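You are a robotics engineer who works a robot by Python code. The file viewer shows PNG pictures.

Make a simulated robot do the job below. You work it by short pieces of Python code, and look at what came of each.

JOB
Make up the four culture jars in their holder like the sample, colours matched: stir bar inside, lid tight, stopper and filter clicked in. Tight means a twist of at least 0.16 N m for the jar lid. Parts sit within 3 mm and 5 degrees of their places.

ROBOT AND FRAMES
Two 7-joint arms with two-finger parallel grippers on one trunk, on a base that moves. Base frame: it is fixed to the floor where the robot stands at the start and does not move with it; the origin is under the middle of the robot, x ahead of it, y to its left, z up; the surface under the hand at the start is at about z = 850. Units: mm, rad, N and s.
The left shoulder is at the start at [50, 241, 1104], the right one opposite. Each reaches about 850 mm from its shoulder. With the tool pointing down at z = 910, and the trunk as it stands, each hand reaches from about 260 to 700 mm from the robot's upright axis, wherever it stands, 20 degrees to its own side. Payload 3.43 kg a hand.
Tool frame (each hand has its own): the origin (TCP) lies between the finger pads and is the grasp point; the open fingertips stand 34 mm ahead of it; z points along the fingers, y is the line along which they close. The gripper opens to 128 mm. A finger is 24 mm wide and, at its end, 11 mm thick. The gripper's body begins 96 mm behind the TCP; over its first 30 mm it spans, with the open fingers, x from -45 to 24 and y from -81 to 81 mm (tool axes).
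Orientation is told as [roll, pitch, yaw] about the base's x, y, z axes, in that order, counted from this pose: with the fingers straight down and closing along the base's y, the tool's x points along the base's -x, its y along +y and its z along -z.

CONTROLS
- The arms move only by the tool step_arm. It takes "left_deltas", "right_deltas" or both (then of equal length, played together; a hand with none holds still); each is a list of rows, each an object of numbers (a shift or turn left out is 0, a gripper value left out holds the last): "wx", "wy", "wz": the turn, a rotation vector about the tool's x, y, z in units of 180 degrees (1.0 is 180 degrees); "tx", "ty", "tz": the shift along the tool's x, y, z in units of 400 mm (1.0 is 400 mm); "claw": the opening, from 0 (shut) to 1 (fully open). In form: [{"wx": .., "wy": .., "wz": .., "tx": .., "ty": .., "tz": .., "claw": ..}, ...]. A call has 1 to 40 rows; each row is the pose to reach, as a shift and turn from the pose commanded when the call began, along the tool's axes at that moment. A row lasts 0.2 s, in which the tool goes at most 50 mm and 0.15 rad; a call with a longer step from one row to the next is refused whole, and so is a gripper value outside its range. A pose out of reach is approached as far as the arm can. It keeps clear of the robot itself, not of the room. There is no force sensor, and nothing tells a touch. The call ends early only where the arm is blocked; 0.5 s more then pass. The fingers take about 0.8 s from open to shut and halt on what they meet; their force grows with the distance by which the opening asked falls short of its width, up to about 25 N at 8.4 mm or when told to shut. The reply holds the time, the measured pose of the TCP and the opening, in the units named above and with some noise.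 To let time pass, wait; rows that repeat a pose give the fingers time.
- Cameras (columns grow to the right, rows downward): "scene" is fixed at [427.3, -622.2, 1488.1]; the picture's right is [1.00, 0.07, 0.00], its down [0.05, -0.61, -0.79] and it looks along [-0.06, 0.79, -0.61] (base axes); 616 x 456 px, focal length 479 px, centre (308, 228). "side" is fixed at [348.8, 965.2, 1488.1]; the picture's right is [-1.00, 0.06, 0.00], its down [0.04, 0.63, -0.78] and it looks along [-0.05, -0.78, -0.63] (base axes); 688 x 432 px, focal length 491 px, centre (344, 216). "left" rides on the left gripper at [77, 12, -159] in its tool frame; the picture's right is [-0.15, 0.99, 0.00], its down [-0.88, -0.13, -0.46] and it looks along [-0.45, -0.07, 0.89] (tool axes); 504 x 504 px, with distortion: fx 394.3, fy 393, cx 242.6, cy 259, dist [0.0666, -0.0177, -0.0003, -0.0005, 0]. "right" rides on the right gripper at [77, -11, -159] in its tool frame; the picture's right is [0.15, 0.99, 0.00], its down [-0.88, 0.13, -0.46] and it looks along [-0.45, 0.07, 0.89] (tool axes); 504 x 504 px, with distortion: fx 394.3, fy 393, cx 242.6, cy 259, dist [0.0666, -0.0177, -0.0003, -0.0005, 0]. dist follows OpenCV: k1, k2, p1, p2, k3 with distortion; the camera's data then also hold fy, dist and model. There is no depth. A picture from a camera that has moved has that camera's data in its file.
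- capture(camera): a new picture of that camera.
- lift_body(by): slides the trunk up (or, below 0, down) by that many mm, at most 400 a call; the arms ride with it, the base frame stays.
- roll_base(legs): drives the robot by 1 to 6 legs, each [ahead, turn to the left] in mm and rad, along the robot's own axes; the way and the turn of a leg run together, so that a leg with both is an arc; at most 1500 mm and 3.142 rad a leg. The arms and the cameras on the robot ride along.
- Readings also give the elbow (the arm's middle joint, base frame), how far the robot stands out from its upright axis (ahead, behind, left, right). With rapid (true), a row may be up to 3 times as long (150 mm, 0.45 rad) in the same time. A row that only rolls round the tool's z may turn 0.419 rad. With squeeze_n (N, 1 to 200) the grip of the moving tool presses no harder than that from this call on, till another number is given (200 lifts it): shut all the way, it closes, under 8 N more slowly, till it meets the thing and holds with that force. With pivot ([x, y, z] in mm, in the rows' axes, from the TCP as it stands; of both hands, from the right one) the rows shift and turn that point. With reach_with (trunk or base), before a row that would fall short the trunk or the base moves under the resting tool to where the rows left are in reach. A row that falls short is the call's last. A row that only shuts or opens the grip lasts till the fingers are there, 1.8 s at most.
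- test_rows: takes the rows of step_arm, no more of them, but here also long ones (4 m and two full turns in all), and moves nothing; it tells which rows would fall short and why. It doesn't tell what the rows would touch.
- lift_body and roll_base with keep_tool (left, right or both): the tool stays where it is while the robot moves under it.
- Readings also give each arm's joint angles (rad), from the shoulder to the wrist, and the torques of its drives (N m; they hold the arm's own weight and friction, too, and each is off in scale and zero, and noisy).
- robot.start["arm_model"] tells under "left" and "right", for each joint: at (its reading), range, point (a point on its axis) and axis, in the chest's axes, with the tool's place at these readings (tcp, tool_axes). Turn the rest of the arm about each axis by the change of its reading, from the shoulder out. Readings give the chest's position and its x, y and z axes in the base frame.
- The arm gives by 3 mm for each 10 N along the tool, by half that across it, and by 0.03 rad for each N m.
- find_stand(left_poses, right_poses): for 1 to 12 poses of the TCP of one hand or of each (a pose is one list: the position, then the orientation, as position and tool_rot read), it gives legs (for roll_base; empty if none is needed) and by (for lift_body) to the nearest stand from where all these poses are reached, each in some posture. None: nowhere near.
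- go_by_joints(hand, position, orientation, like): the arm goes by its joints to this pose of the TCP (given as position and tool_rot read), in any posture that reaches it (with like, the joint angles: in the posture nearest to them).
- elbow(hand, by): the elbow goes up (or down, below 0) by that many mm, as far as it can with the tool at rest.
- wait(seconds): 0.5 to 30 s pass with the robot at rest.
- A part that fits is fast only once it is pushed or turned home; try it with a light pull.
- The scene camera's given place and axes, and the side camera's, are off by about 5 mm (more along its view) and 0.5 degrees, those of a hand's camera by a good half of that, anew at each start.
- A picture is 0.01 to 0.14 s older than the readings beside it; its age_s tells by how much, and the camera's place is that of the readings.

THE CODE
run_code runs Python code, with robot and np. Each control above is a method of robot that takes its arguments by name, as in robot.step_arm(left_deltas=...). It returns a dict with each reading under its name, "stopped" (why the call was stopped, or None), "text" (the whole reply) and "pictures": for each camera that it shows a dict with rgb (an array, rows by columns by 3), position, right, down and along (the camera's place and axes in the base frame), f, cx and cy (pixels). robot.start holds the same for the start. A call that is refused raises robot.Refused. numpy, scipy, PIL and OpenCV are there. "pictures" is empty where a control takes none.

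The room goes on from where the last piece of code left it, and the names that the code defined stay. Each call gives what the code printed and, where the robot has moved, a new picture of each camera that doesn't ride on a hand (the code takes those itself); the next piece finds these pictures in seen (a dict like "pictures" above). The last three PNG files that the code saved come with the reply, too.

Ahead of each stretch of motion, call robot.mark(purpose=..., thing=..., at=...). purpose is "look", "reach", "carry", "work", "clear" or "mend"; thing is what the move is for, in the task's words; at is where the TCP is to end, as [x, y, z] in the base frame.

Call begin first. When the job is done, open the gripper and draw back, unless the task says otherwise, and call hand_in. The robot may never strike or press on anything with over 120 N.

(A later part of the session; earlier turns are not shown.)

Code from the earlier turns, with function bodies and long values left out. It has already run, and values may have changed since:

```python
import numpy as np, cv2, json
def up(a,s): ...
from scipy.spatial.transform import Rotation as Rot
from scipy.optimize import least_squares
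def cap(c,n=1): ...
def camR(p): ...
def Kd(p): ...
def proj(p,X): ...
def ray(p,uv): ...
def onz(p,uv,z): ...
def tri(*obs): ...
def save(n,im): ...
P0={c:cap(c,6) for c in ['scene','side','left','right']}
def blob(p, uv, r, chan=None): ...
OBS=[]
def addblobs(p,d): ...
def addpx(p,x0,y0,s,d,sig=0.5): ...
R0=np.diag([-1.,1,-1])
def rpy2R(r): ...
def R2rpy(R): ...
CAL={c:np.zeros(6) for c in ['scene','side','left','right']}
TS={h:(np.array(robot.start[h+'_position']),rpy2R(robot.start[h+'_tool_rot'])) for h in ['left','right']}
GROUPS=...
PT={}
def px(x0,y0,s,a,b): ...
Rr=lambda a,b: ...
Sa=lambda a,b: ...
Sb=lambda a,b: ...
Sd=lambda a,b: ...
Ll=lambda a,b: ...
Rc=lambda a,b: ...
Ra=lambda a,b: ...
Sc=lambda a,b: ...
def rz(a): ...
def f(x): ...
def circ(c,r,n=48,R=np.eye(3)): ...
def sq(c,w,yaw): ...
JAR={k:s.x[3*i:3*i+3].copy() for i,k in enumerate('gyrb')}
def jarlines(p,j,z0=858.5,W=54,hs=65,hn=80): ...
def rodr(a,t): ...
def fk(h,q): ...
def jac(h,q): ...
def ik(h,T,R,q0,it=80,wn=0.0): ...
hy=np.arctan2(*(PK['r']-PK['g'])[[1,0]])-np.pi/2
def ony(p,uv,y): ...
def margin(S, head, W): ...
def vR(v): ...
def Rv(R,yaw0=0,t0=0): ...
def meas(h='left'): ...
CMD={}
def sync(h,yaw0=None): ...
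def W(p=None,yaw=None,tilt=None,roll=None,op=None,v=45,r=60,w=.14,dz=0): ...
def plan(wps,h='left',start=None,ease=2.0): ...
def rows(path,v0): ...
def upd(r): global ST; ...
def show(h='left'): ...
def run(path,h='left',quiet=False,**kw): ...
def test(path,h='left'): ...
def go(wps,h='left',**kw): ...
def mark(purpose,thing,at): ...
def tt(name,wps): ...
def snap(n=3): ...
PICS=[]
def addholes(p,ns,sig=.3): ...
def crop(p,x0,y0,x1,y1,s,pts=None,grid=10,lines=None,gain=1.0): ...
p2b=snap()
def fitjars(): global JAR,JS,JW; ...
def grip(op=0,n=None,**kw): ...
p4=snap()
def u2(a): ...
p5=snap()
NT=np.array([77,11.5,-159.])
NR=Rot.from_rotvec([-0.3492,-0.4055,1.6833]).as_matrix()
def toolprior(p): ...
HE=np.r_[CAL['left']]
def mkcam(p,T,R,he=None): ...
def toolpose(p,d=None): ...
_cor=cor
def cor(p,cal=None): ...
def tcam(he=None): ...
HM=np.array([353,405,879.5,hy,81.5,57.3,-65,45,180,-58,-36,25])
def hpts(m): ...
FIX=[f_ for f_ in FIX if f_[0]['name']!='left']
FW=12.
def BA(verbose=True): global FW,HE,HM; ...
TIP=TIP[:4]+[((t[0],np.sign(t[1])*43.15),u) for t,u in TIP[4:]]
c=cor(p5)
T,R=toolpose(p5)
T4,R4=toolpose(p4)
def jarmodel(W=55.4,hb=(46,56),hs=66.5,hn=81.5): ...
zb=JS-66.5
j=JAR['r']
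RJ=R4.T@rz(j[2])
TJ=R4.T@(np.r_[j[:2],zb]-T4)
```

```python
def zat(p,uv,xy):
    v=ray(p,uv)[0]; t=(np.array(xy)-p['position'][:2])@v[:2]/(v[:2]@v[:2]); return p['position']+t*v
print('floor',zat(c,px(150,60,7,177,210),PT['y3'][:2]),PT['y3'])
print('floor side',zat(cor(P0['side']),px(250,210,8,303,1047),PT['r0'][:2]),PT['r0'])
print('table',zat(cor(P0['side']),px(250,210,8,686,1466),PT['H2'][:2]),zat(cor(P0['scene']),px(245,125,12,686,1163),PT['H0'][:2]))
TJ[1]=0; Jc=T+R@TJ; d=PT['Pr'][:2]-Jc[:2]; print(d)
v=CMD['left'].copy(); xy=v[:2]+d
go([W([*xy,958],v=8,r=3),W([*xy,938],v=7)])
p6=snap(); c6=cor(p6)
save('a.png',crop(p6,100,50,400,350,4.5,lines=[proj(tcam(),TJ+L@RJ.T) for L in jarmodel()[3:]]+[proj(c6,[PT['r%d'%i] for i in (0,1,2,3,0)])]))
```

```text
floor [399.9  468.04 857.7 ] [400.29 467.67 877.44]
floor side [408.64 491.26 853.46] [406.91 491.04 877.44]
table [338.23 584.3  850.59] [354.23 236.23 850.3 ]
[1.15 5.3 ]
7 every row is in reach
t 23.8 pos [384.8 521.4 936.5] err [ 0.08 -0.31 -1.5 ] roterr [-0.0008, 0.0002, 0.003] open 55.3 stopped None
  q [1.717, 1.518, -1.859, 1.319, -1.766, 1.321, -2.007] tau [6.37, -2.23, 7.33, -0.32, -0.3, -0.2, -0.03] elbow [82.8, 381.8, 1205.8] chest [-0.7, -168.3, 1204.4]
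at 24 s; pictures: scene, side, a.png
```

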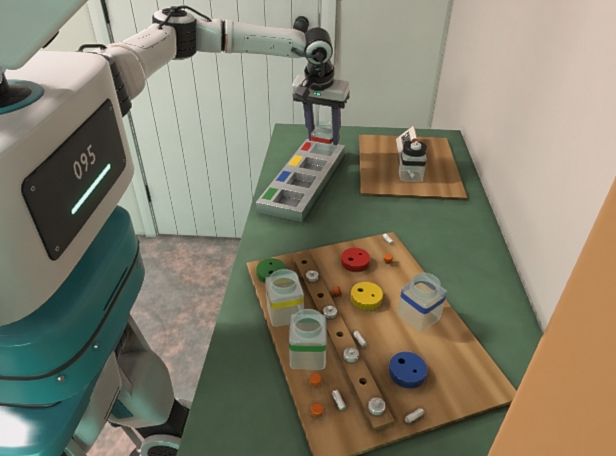

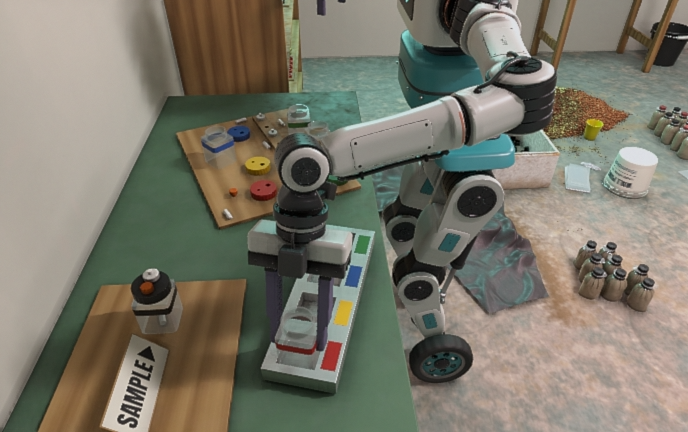

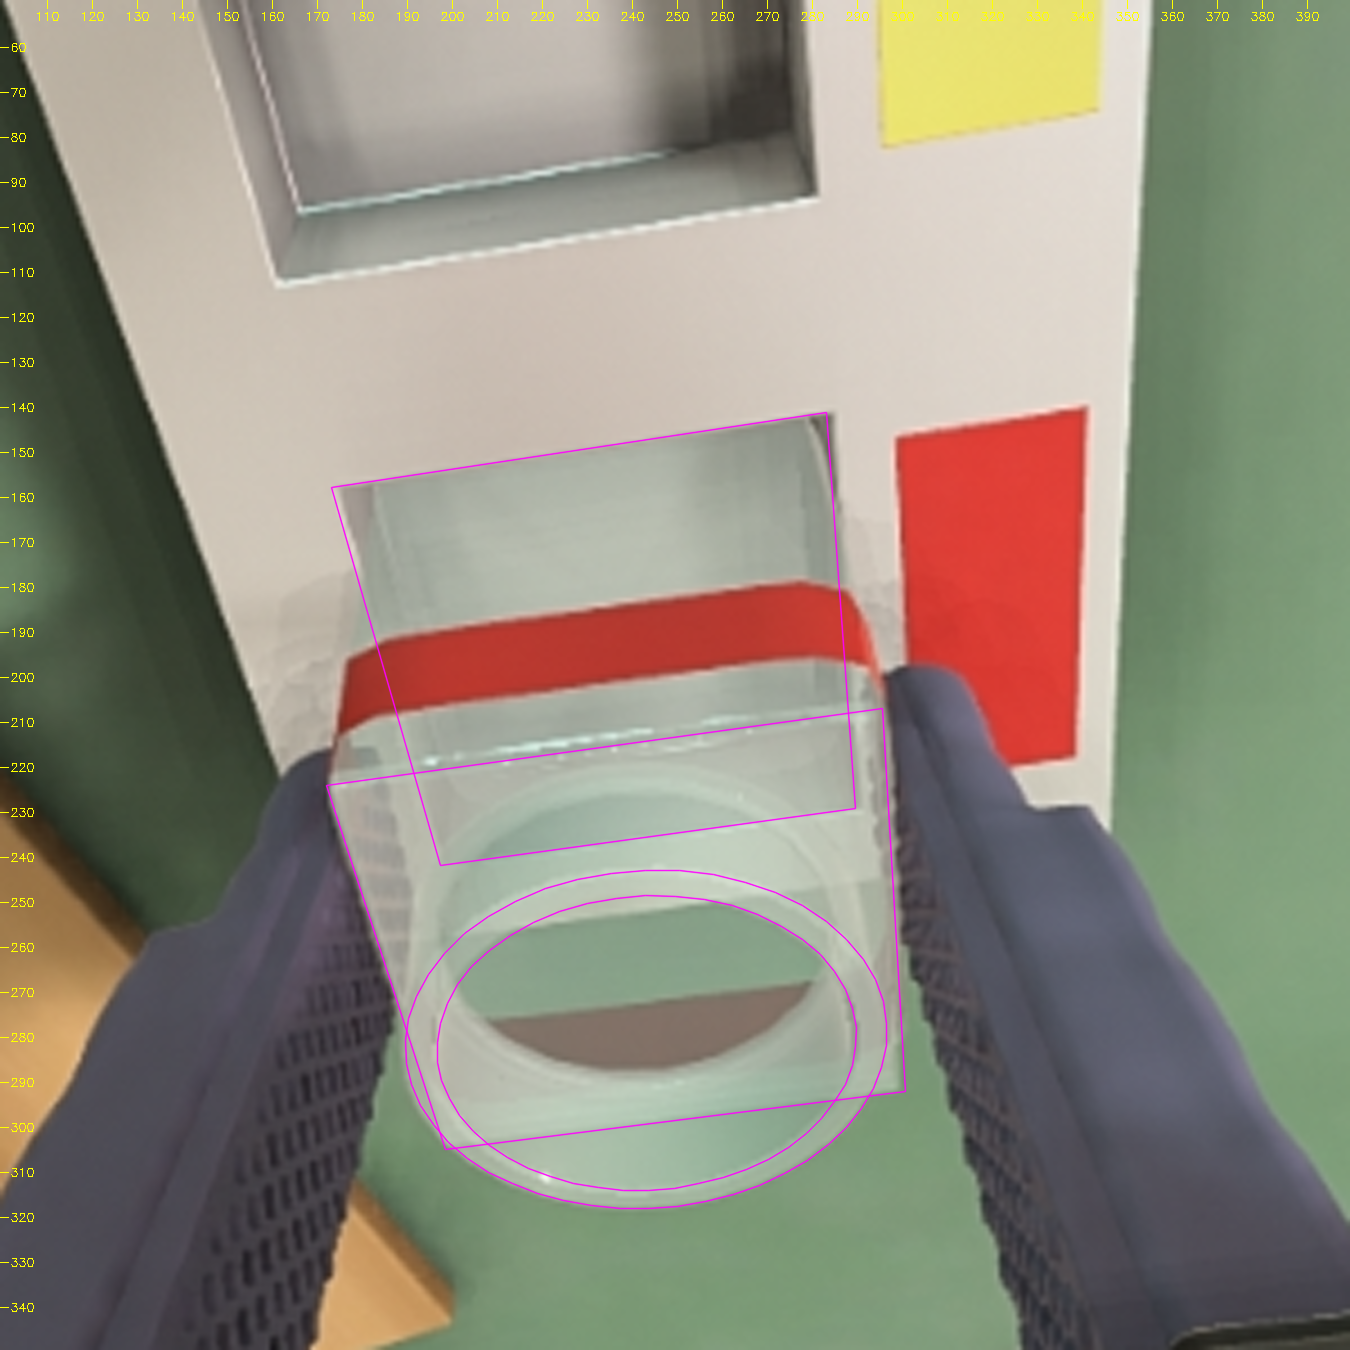

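```python
v=CMD['left'].copy()
run(plan([W([*v[:2],929.3],v=6)],ease=1))
p7=snap()
mark('clear','red jar',[*v[:2],1000])
grip(80)
j=JAR['y']; mark('reach','yellow jar',[*j[:2],928])
go([W([v[0]-3,v[1]-10,1020],r=45,v=40),W([*j[:2],1020],yaw=j[2]+np.pi/2,tilt=0,r=45),W([*j[:2],929],v=30)])
p8=snap()
save('a.png',np.hstack([crop(p7,100,50,400,350,3),crop(p8,100,50,400,350,3,lines=jarlines(cor(p8),j,z0=JS-66.5,hs=66.5,hn=81.5))]))
```

```text
t 24.6 pos [385.3 520.1 929.9] err [ 0.58 -1.61  0.6 ] roterr [0.0009, -0.0013, 0.0037] open 55.3 stopped None
  q [1.7, 1.517, -1.866, 1.319, -1.765, 1.297, -1.997] tau [5.08, -1.54, 6.26, 0.58, 0.01, -0.18, -0.05] elbow [81.8, 379.2, 1206.2] chest [-1.1, -168.8, 1204.5]
t 25.4 pos [384.3 520.7 927.9] err [-0.42 -1.01 -1.4 ] roterr [0.0028, -0.0018, 0.0037] open 80.2 stopped None
  q [1.696, 1.52, -1.868, 1.326, -1.766, 1.29, -1.993] tau [6.44, -2.15, 6.82, -0.17, -0.2, -0.18, -0.06] elbow [83.1, 385.3, 1204.6] chest [-0.8, -168.4, 1204.3]
19 every row is in reach
t 29.6 pos [347.8 -43.1 926.5] err [-0.19 -1.49 -2.5 ] roterr [-0.0007, 0.0051, 0.0006] open 80.2 stopped None
  q [1.648, 0.661, -1.803, 2.15, -1.616, 1.382, 0.237] tau [10.93, 0.07, 6.75, 0.94, -0.06, -0.07, -0.12] elbow [303.0, 248.3, 1224.9] chest [-0.2, -168.2, 1205.3]
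at 30 s; pictures: scene, side, a.png
```

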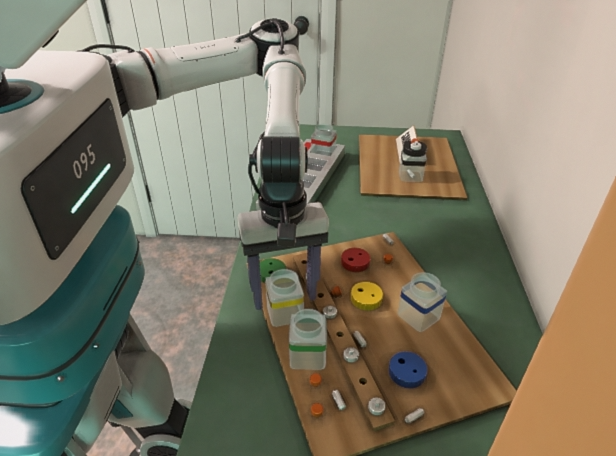

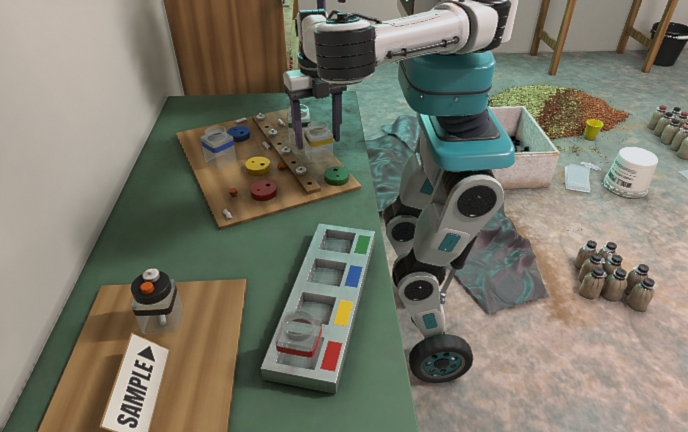

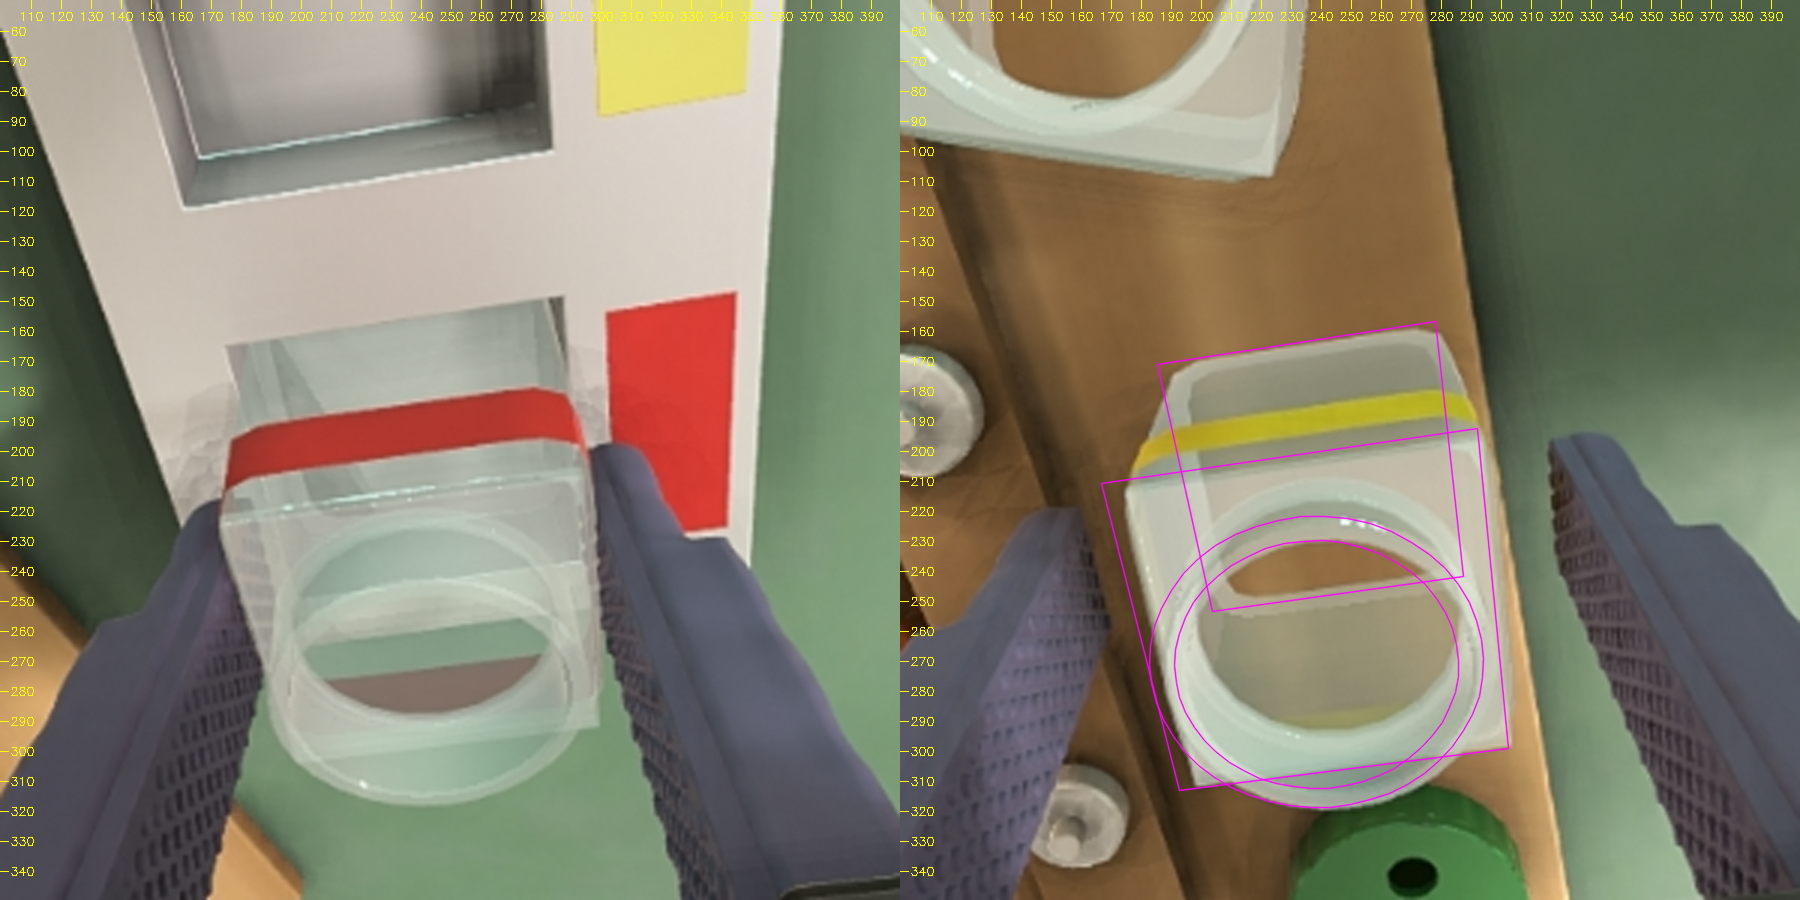

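```python
CMD['left'][:3]+=[0,-1.2,-1.5]
addholes(p8,['gB']); BA(False); fitjars()
grip(0,18); p9=snap(); T9,R9=toolpose(p9); print(T9)
j=JAR['y']; zb=JS-66.5
RJ=R9.T@rz(j[2]+np.pi/2); TJ=R9.T@(np.r_[j[:2],zb]-T9); print(TJ,Rot.from_matrix(R0@RJ).as_rotvec(degrees=True)); TJ[1]=0
y74=HM[3]+np.pi/2
def carry_jar(k,name,zup=1035):
    v=CMD['left'].copy(); R=vR([0,0,0,y74,0,0]); xy=PT['P'+k][:2]-(R@TJ)[:2]
    mark('carry',name,[*xy,v[2]+1])
    go([W([*v[:2],zup],r=45,v=40),W([*xy,zup-10],yaw=y74,r=40),W([*xy,v[2]+29],v=25)])
    p=snap(); c=cor(p); T,R=toolpose(p); print('jar',T+R@TJ,'pocket',PT['P'+k])
    save('a.png',crop(p,100,50,400,350,4.5,lines=[proj(tcam(),TJ+L@RJ.T) for L in [jarmodel()[i] for i in (0,3,4,5)]]+[proj(c,[PT[q+k+str(i)] for i in (0,1,2,3,0)]) for q in ('','L')]))
    return p
p10=carry_jar('y','yellow jar')
```

```text
gB [2.2 0.3]; 
rms 0.3992530921540756 HE [ 1.1  -1.89 -0.16] [0.13 0.03 0.13] FW 11.519951610106032 HM [353.09 408.14 877.4   -0.28  82.21  57.93 -63.1   47.6  165.22 -57.98 -35.85  25.07] -15.851511553189647
[ 393.63 -128.52    0.06  347.48  -41.63    0.33  651.5  -136.03   -0.23  579.05  -31.69    0.75   52.78  924.26] 0.7942146723071914
t 31.4 pos [347.8 -43.1 926.7] err [-0.19 -0.29 -0.8 ] roterr [-0.0, 0.0032, 0.0006] open 55.4 stopped None
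  q [1.648, 0.663, -1.803, 2.152, -1.616, 1.382, 0.239] tau [11.21, -0.45, 6.64, 1.04, 0.0, 0.04, -0.02] elbow [303.0, 248.3, 1224.9] chest [-0.1, -168.3, 1205.3]
[347.57 -43.14 927.33]
[-1.41 -0.74 69.57] [-0.28  0.04 -0.02]
18 every row is in reach
t 35.4 pos [362.1 447.7 955.5] err [-1.83  1.37 -1.  ] roterr [-0.001, 0.0003, 0.0019] open 55.4 stopped None
  q [1.585, 1.56, -1.628, 1.417, -1.564, 1.529, -1.995] tau [6.58, -0.65, 7.7, 0.07, 0.05, 0.1, -0.11] elbow [68.5, 384.4, 1204.3] chest [-0.1, -168.3, 1205.5]
jar [362.71 448.86 886.19] pocket [364.31 447.68 877.4 ]
at 35 s; pictures: scene, side, a.png
```

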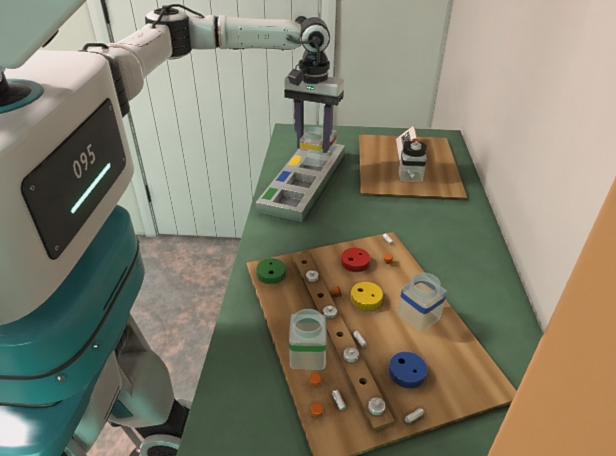

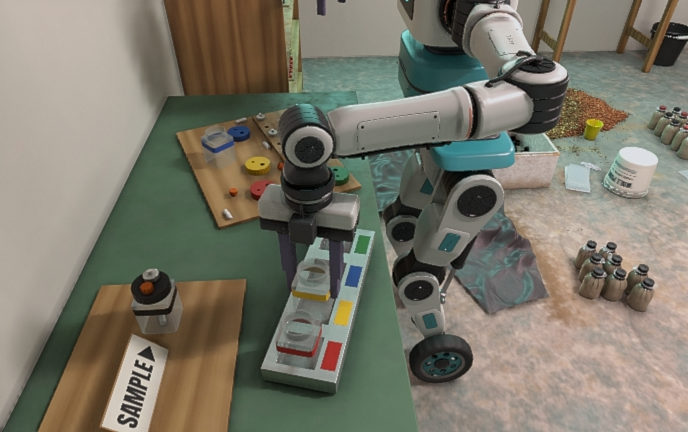

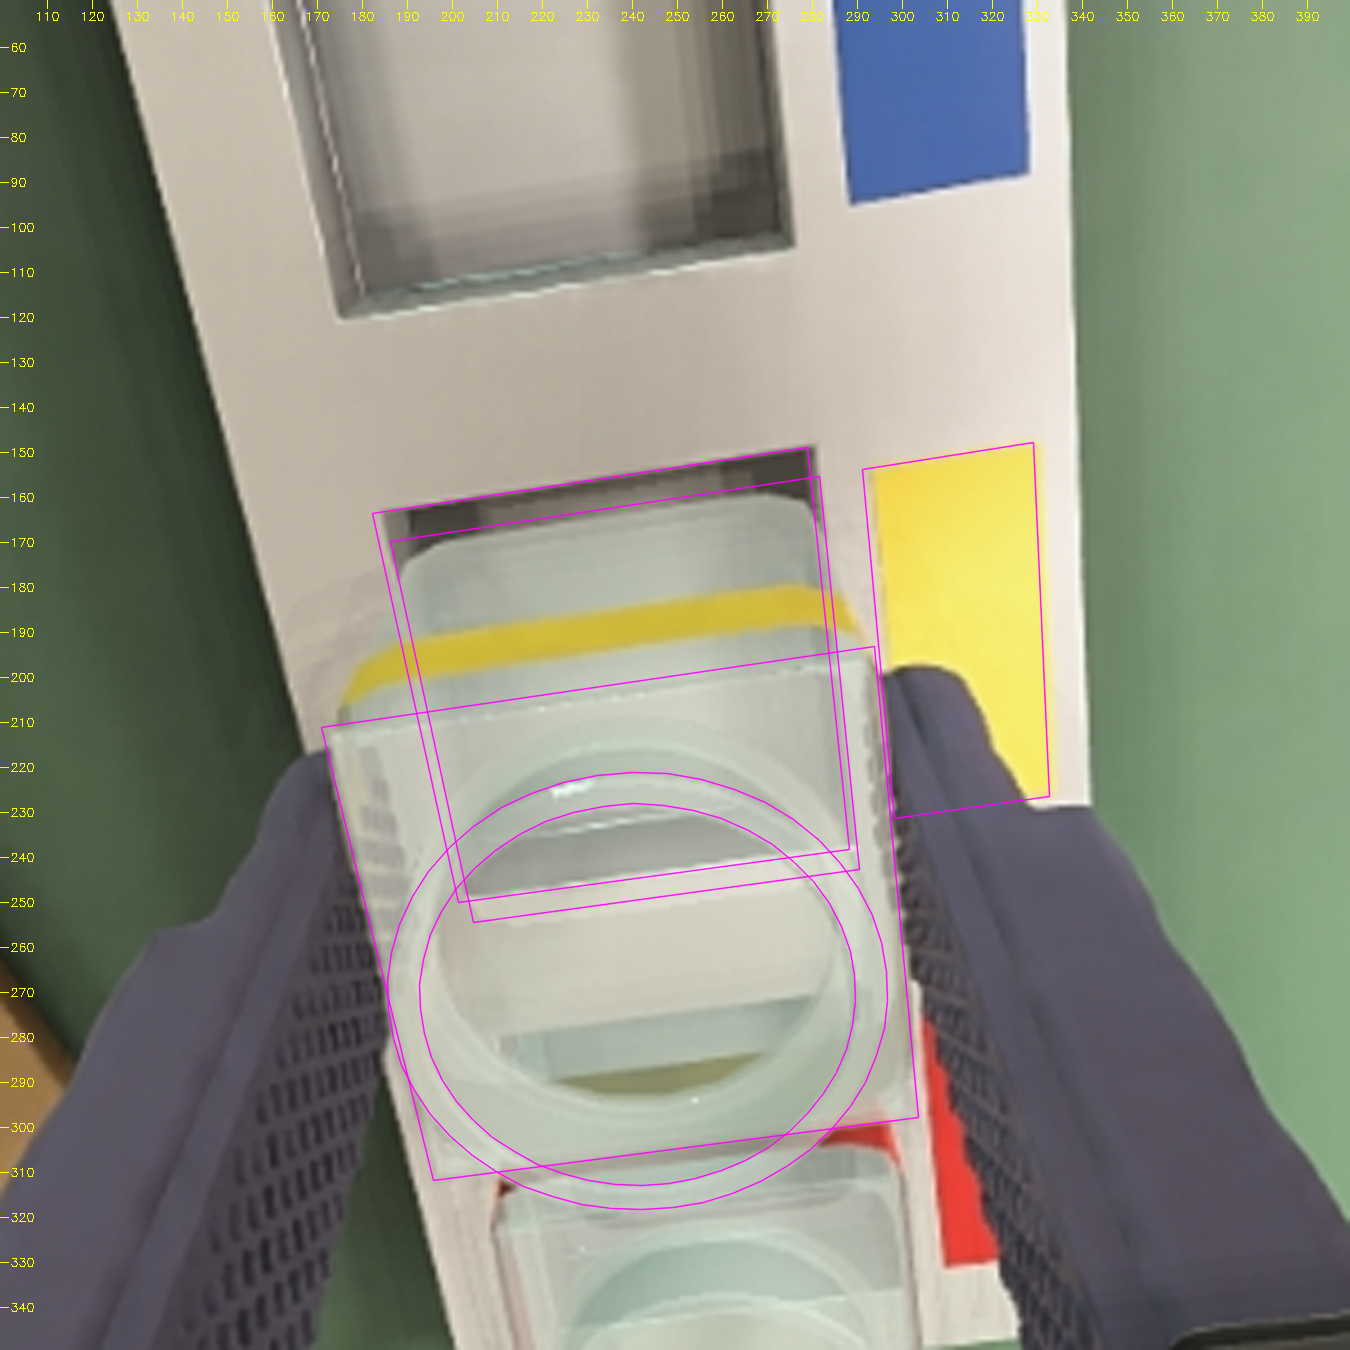

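```python
from scipy.ndimage import map_coordinates, gaussian_filter
def edgepts(p,c,X,Tn,srch=4,thr=6,feat=None,sign=0):
    # X: 3D points, Tn: 3D tangents; returns indices, normals, measured pixels
    im=p['rgb'].astype(float) if feat is None else feat(p['rgb'].astype(float))[...,None]
    uv=proj(c,X); t=proj(c,X+.2*Tn)-uv; t/=np.linalg.norm(t,axis=1)[:,None]; n=np.c_[t[:,1],-t[:,0]]
    s=np.arange(-srch-1,srch+1.01,.25); out=[]
    H,Wd=im.shape[:2]
    for i in range(len(X)):
        if not(srch+2<uv[i,0]<Wd-srch-3 and srch+2<uv[i,1]<H-srch-3): continue
        pr=0
        for o in(-.7,0,.7):
            q=uv[i]+o*t[i]+s[:,None]*n[i]
            pr=pr+np.stack([map_coordinates(im[...,k],[q[:,1],q[:,0]],order=1) for k in range(im.shape[2])],1)/3
        g=(pr[6:]-pr[:-6])/1.5; ss=s[3:-3]
        g=np.linalg.norm(g,axis=1) if sign==0 else np.clip(sign*g[:,0],0,None)
        k=int(np.argmax(g))
        if g[k]<thr or k<2 or k>len(g)-3: continue
        a,b=max(k-5,0),min(k+6,len(g)); w=np.clip(g[a:b]-.5*g[k],0,None)
        out.append((i,n[i],uv[i]+n[i]*(w@ss[a:b])/w.sum()))
    if not out: return np.zeros(0,int),np.zeros((0,2)),np.zeros((0,2))
    return np.array([o[0] for o in out]),np.array([o[1] for o in out]),np.array([o[2] for o in out])
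def seg(A,B,step=3,m=3):
    L=np.linalg.norm(B-A); t=(B-A)/L; s=np.arange(m,L-m,step); return A+s[:,None]*t,np.tile(t,(len(s),1))
def handmask(uv,op,held=0):
    # True where the fingers, the body or the held thing hide the room
    m=np.zeros((504,504),np.uint8); tc=tcam()
    for sg in(-1,1):
        P_=np.array([[x,sg*(op/2+y),z] for x in(-13,13) for y,z in[(-1,35),(12,35),(18,5),(-1,-96),(24,-96)]])
        cv2.fillConvexPoly(m,cv2.convexHull(proj(tc,P_).round().astype(np.int32)),1)
    if held is not 0: cv2.fillConvexPoly(m,cv2.convexHull(proj(tc,held).round().astype(np.int32)),1)
    cv2.fillConvexPoly(m,np.array([[0,382],[504,330],[504,504],[0,504]]),1)
    m=cv2.dilate(m,np.ones((7,7),np.uint8)); q=np.clip(uv.round().astype(int),0,503)
    return m[q[:,1],q[:,0]]>0
def locate(p,segs,held=0,verbose=True,extra=None):
    X,Tn=[np.vstack(a) for a in zip(*[seg(PT[a],PT[b]) for a,b in segs])]
    for srch in(5,2.5):
        c=cor(p); ok=((X-c['position'])@c['along']>50); Xo,To=X[ok],Tn[ok]
        ok=~handmask(proj(c,Xo),p['open'],held); Xo,To=Xo[ok],To[ok]
        i,n,m=edgepts(p,c,Xo,To,srch)
        f=lambda d:np.r_[((proj(mkcam(p,*toolpose(p,d)),Xo[i])-m)*n).sum(1)/.6,d/np.array([.6,.6,.6,.002,.002,.002])]
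        s=least_squares(f,p.get('d',np.zeros(6)),loss='cauchy',f_scale=1.5,x_scale=[1,1,1,.002,.002,.002]); p['d']=s.x
    if verbose: print('locate n',len(i),'med res px',np.median(abs(s.fun[:-6]))*.6,'d',s.x*[1,1,1,1e3,1e3,1e3])
    return m
def quad(n): return [(n+str(i),n+str((i+1)%4)) for i in range(4)]
def hsegs(empty): return sum([quad('L'+k) for k in 'gbyr'],[])+sum([quad(k) for k in empty],[])+[('H1','H2')]
def jarhull(): return TJ+np.vstack([jarmodel(57)[i] for i in(0,2,5)])@RJ.T
def jaroff(p,k,empty):
    m=locate(p,hsegs(empty),jarhull()); T,R=toolpose(p); J=T+R@(TJ+RJ@[0,0,5]); d=PT['P'+k][:2]-J[:2]
    print('jar',J,'off',d,'rot',Rot.from_matrix(rz(-y74)@R@RJ).as_rotvec(degrees=True),'tool-cmd',T-p['cmd'][:3])
    c=cor(p); save('a.png',crop(p,100,20,400,350,4,pts=m,lines=[proj(tcam(),TJ+L@RJ.T) for L in [jarmodel()[i] for i in (0,3,4,5)]]+[proj(c,[PT[k+str(i)] for i in (0,1,2,3,0)])]))
    return d
d=jaroff(p10,'y','gby')
```

```text
code30:31: SyntaxWarning: "is not" with 'int' literal. Did you mean "!="?
  if held is not 0: cv2.fillConvexPoly(m,cv2.convexHull(proj(tc,held).round().astype(np.int32)),1)
locate n 161 med res px 0.162152089714829 d [ 0.99 -0.49  1.48 -0.55  0.55 -0.  ]
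jar [363.65 448.35 892.67] off [ 0.67 -0.66] rot [-0.21  0.12  0.09] tool-cmd [-0.54  0.72  0.75]
at 35 s; pictures: a.png
```

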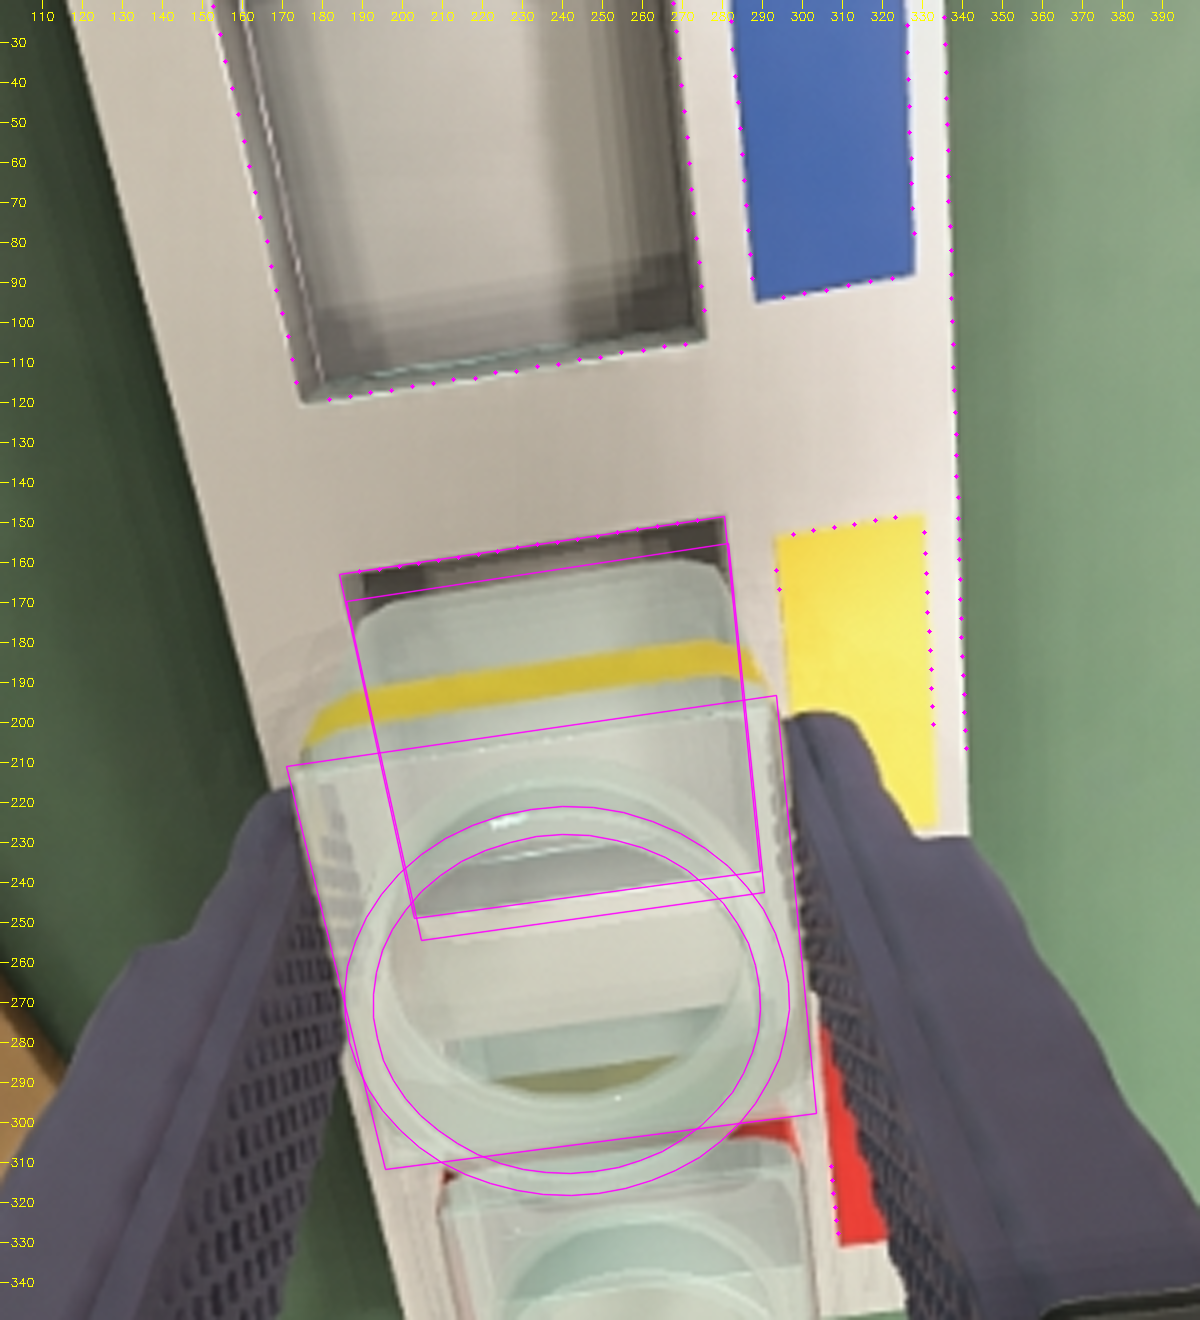

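```python
def lower_jar(d,z):
    v=CMD['left'].copy(); xy=v[:2]+d
    run(plan([W([*xy,v[2]-5],v=7,r=2),W([*xy,z],v=8)],ease=1.5))
    p=snap(); save('a.png',crop(p,100,50,400,350,3.5,lines=[proj(tcam(),TJ+L@RJ.T) for L in [jarmodel()[i] for i in (3,4,5)]])); return p
p11=lower_jar(d-.3*u2(y74),928.3)
```

```text
t 37.2 pos [363.8 441.9 935.2] err [-0.71 -3.47  6.9 ] roterr [0.001, -0.0003, 0.0019] open 55.5 stopped None
  q [1.538, 1.552, -1.651, 1.417, -1.553, 1.459, -1.986] tau [2.26, 0.27, 3.55, -1.45, -1.14, -1.51, -0.08] elbow [70.3, 381.3, 1203.7] chest [-2.4, -171.1, 1205.6]
at 37 s; pictures: scene, side, a.png
```

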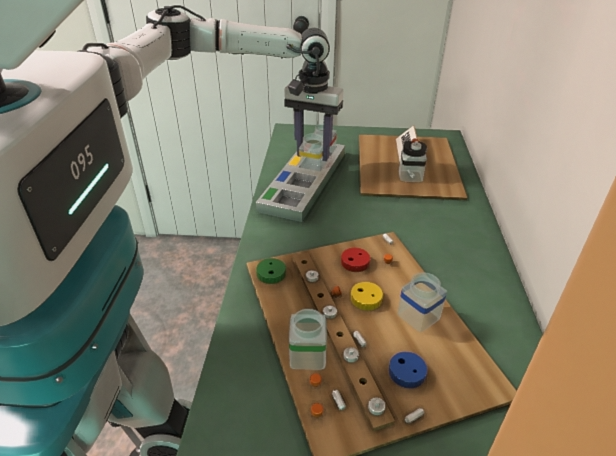

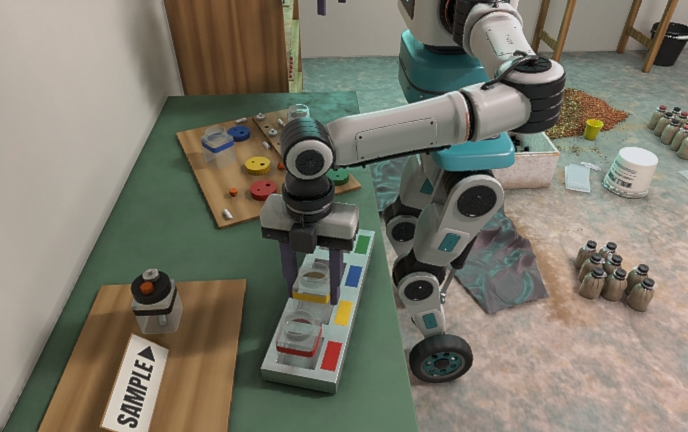

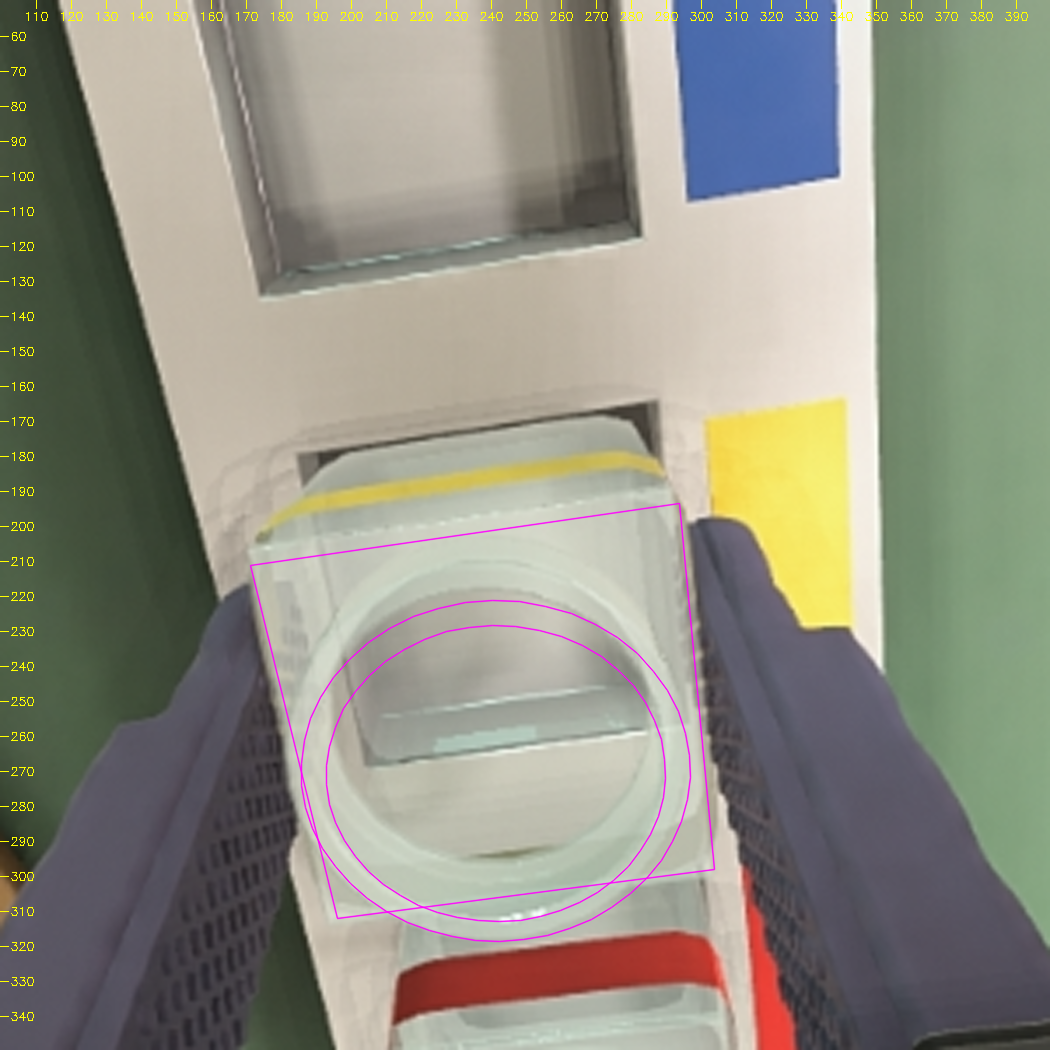

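```python
save('a.png',crop(p9,160,145,320,335,8))
save('b.png',crop(p11,160,145,320,335,8))
D3=cap('side',4); S3=cap('scene',4)
save('c.png',np.hstack([crop(D3,270,250,360,360,8),crop(S3,285,120,345,175,16)[:880]]))
```

```text
at 37 s; pictures: a.png, b.png, c.png
```

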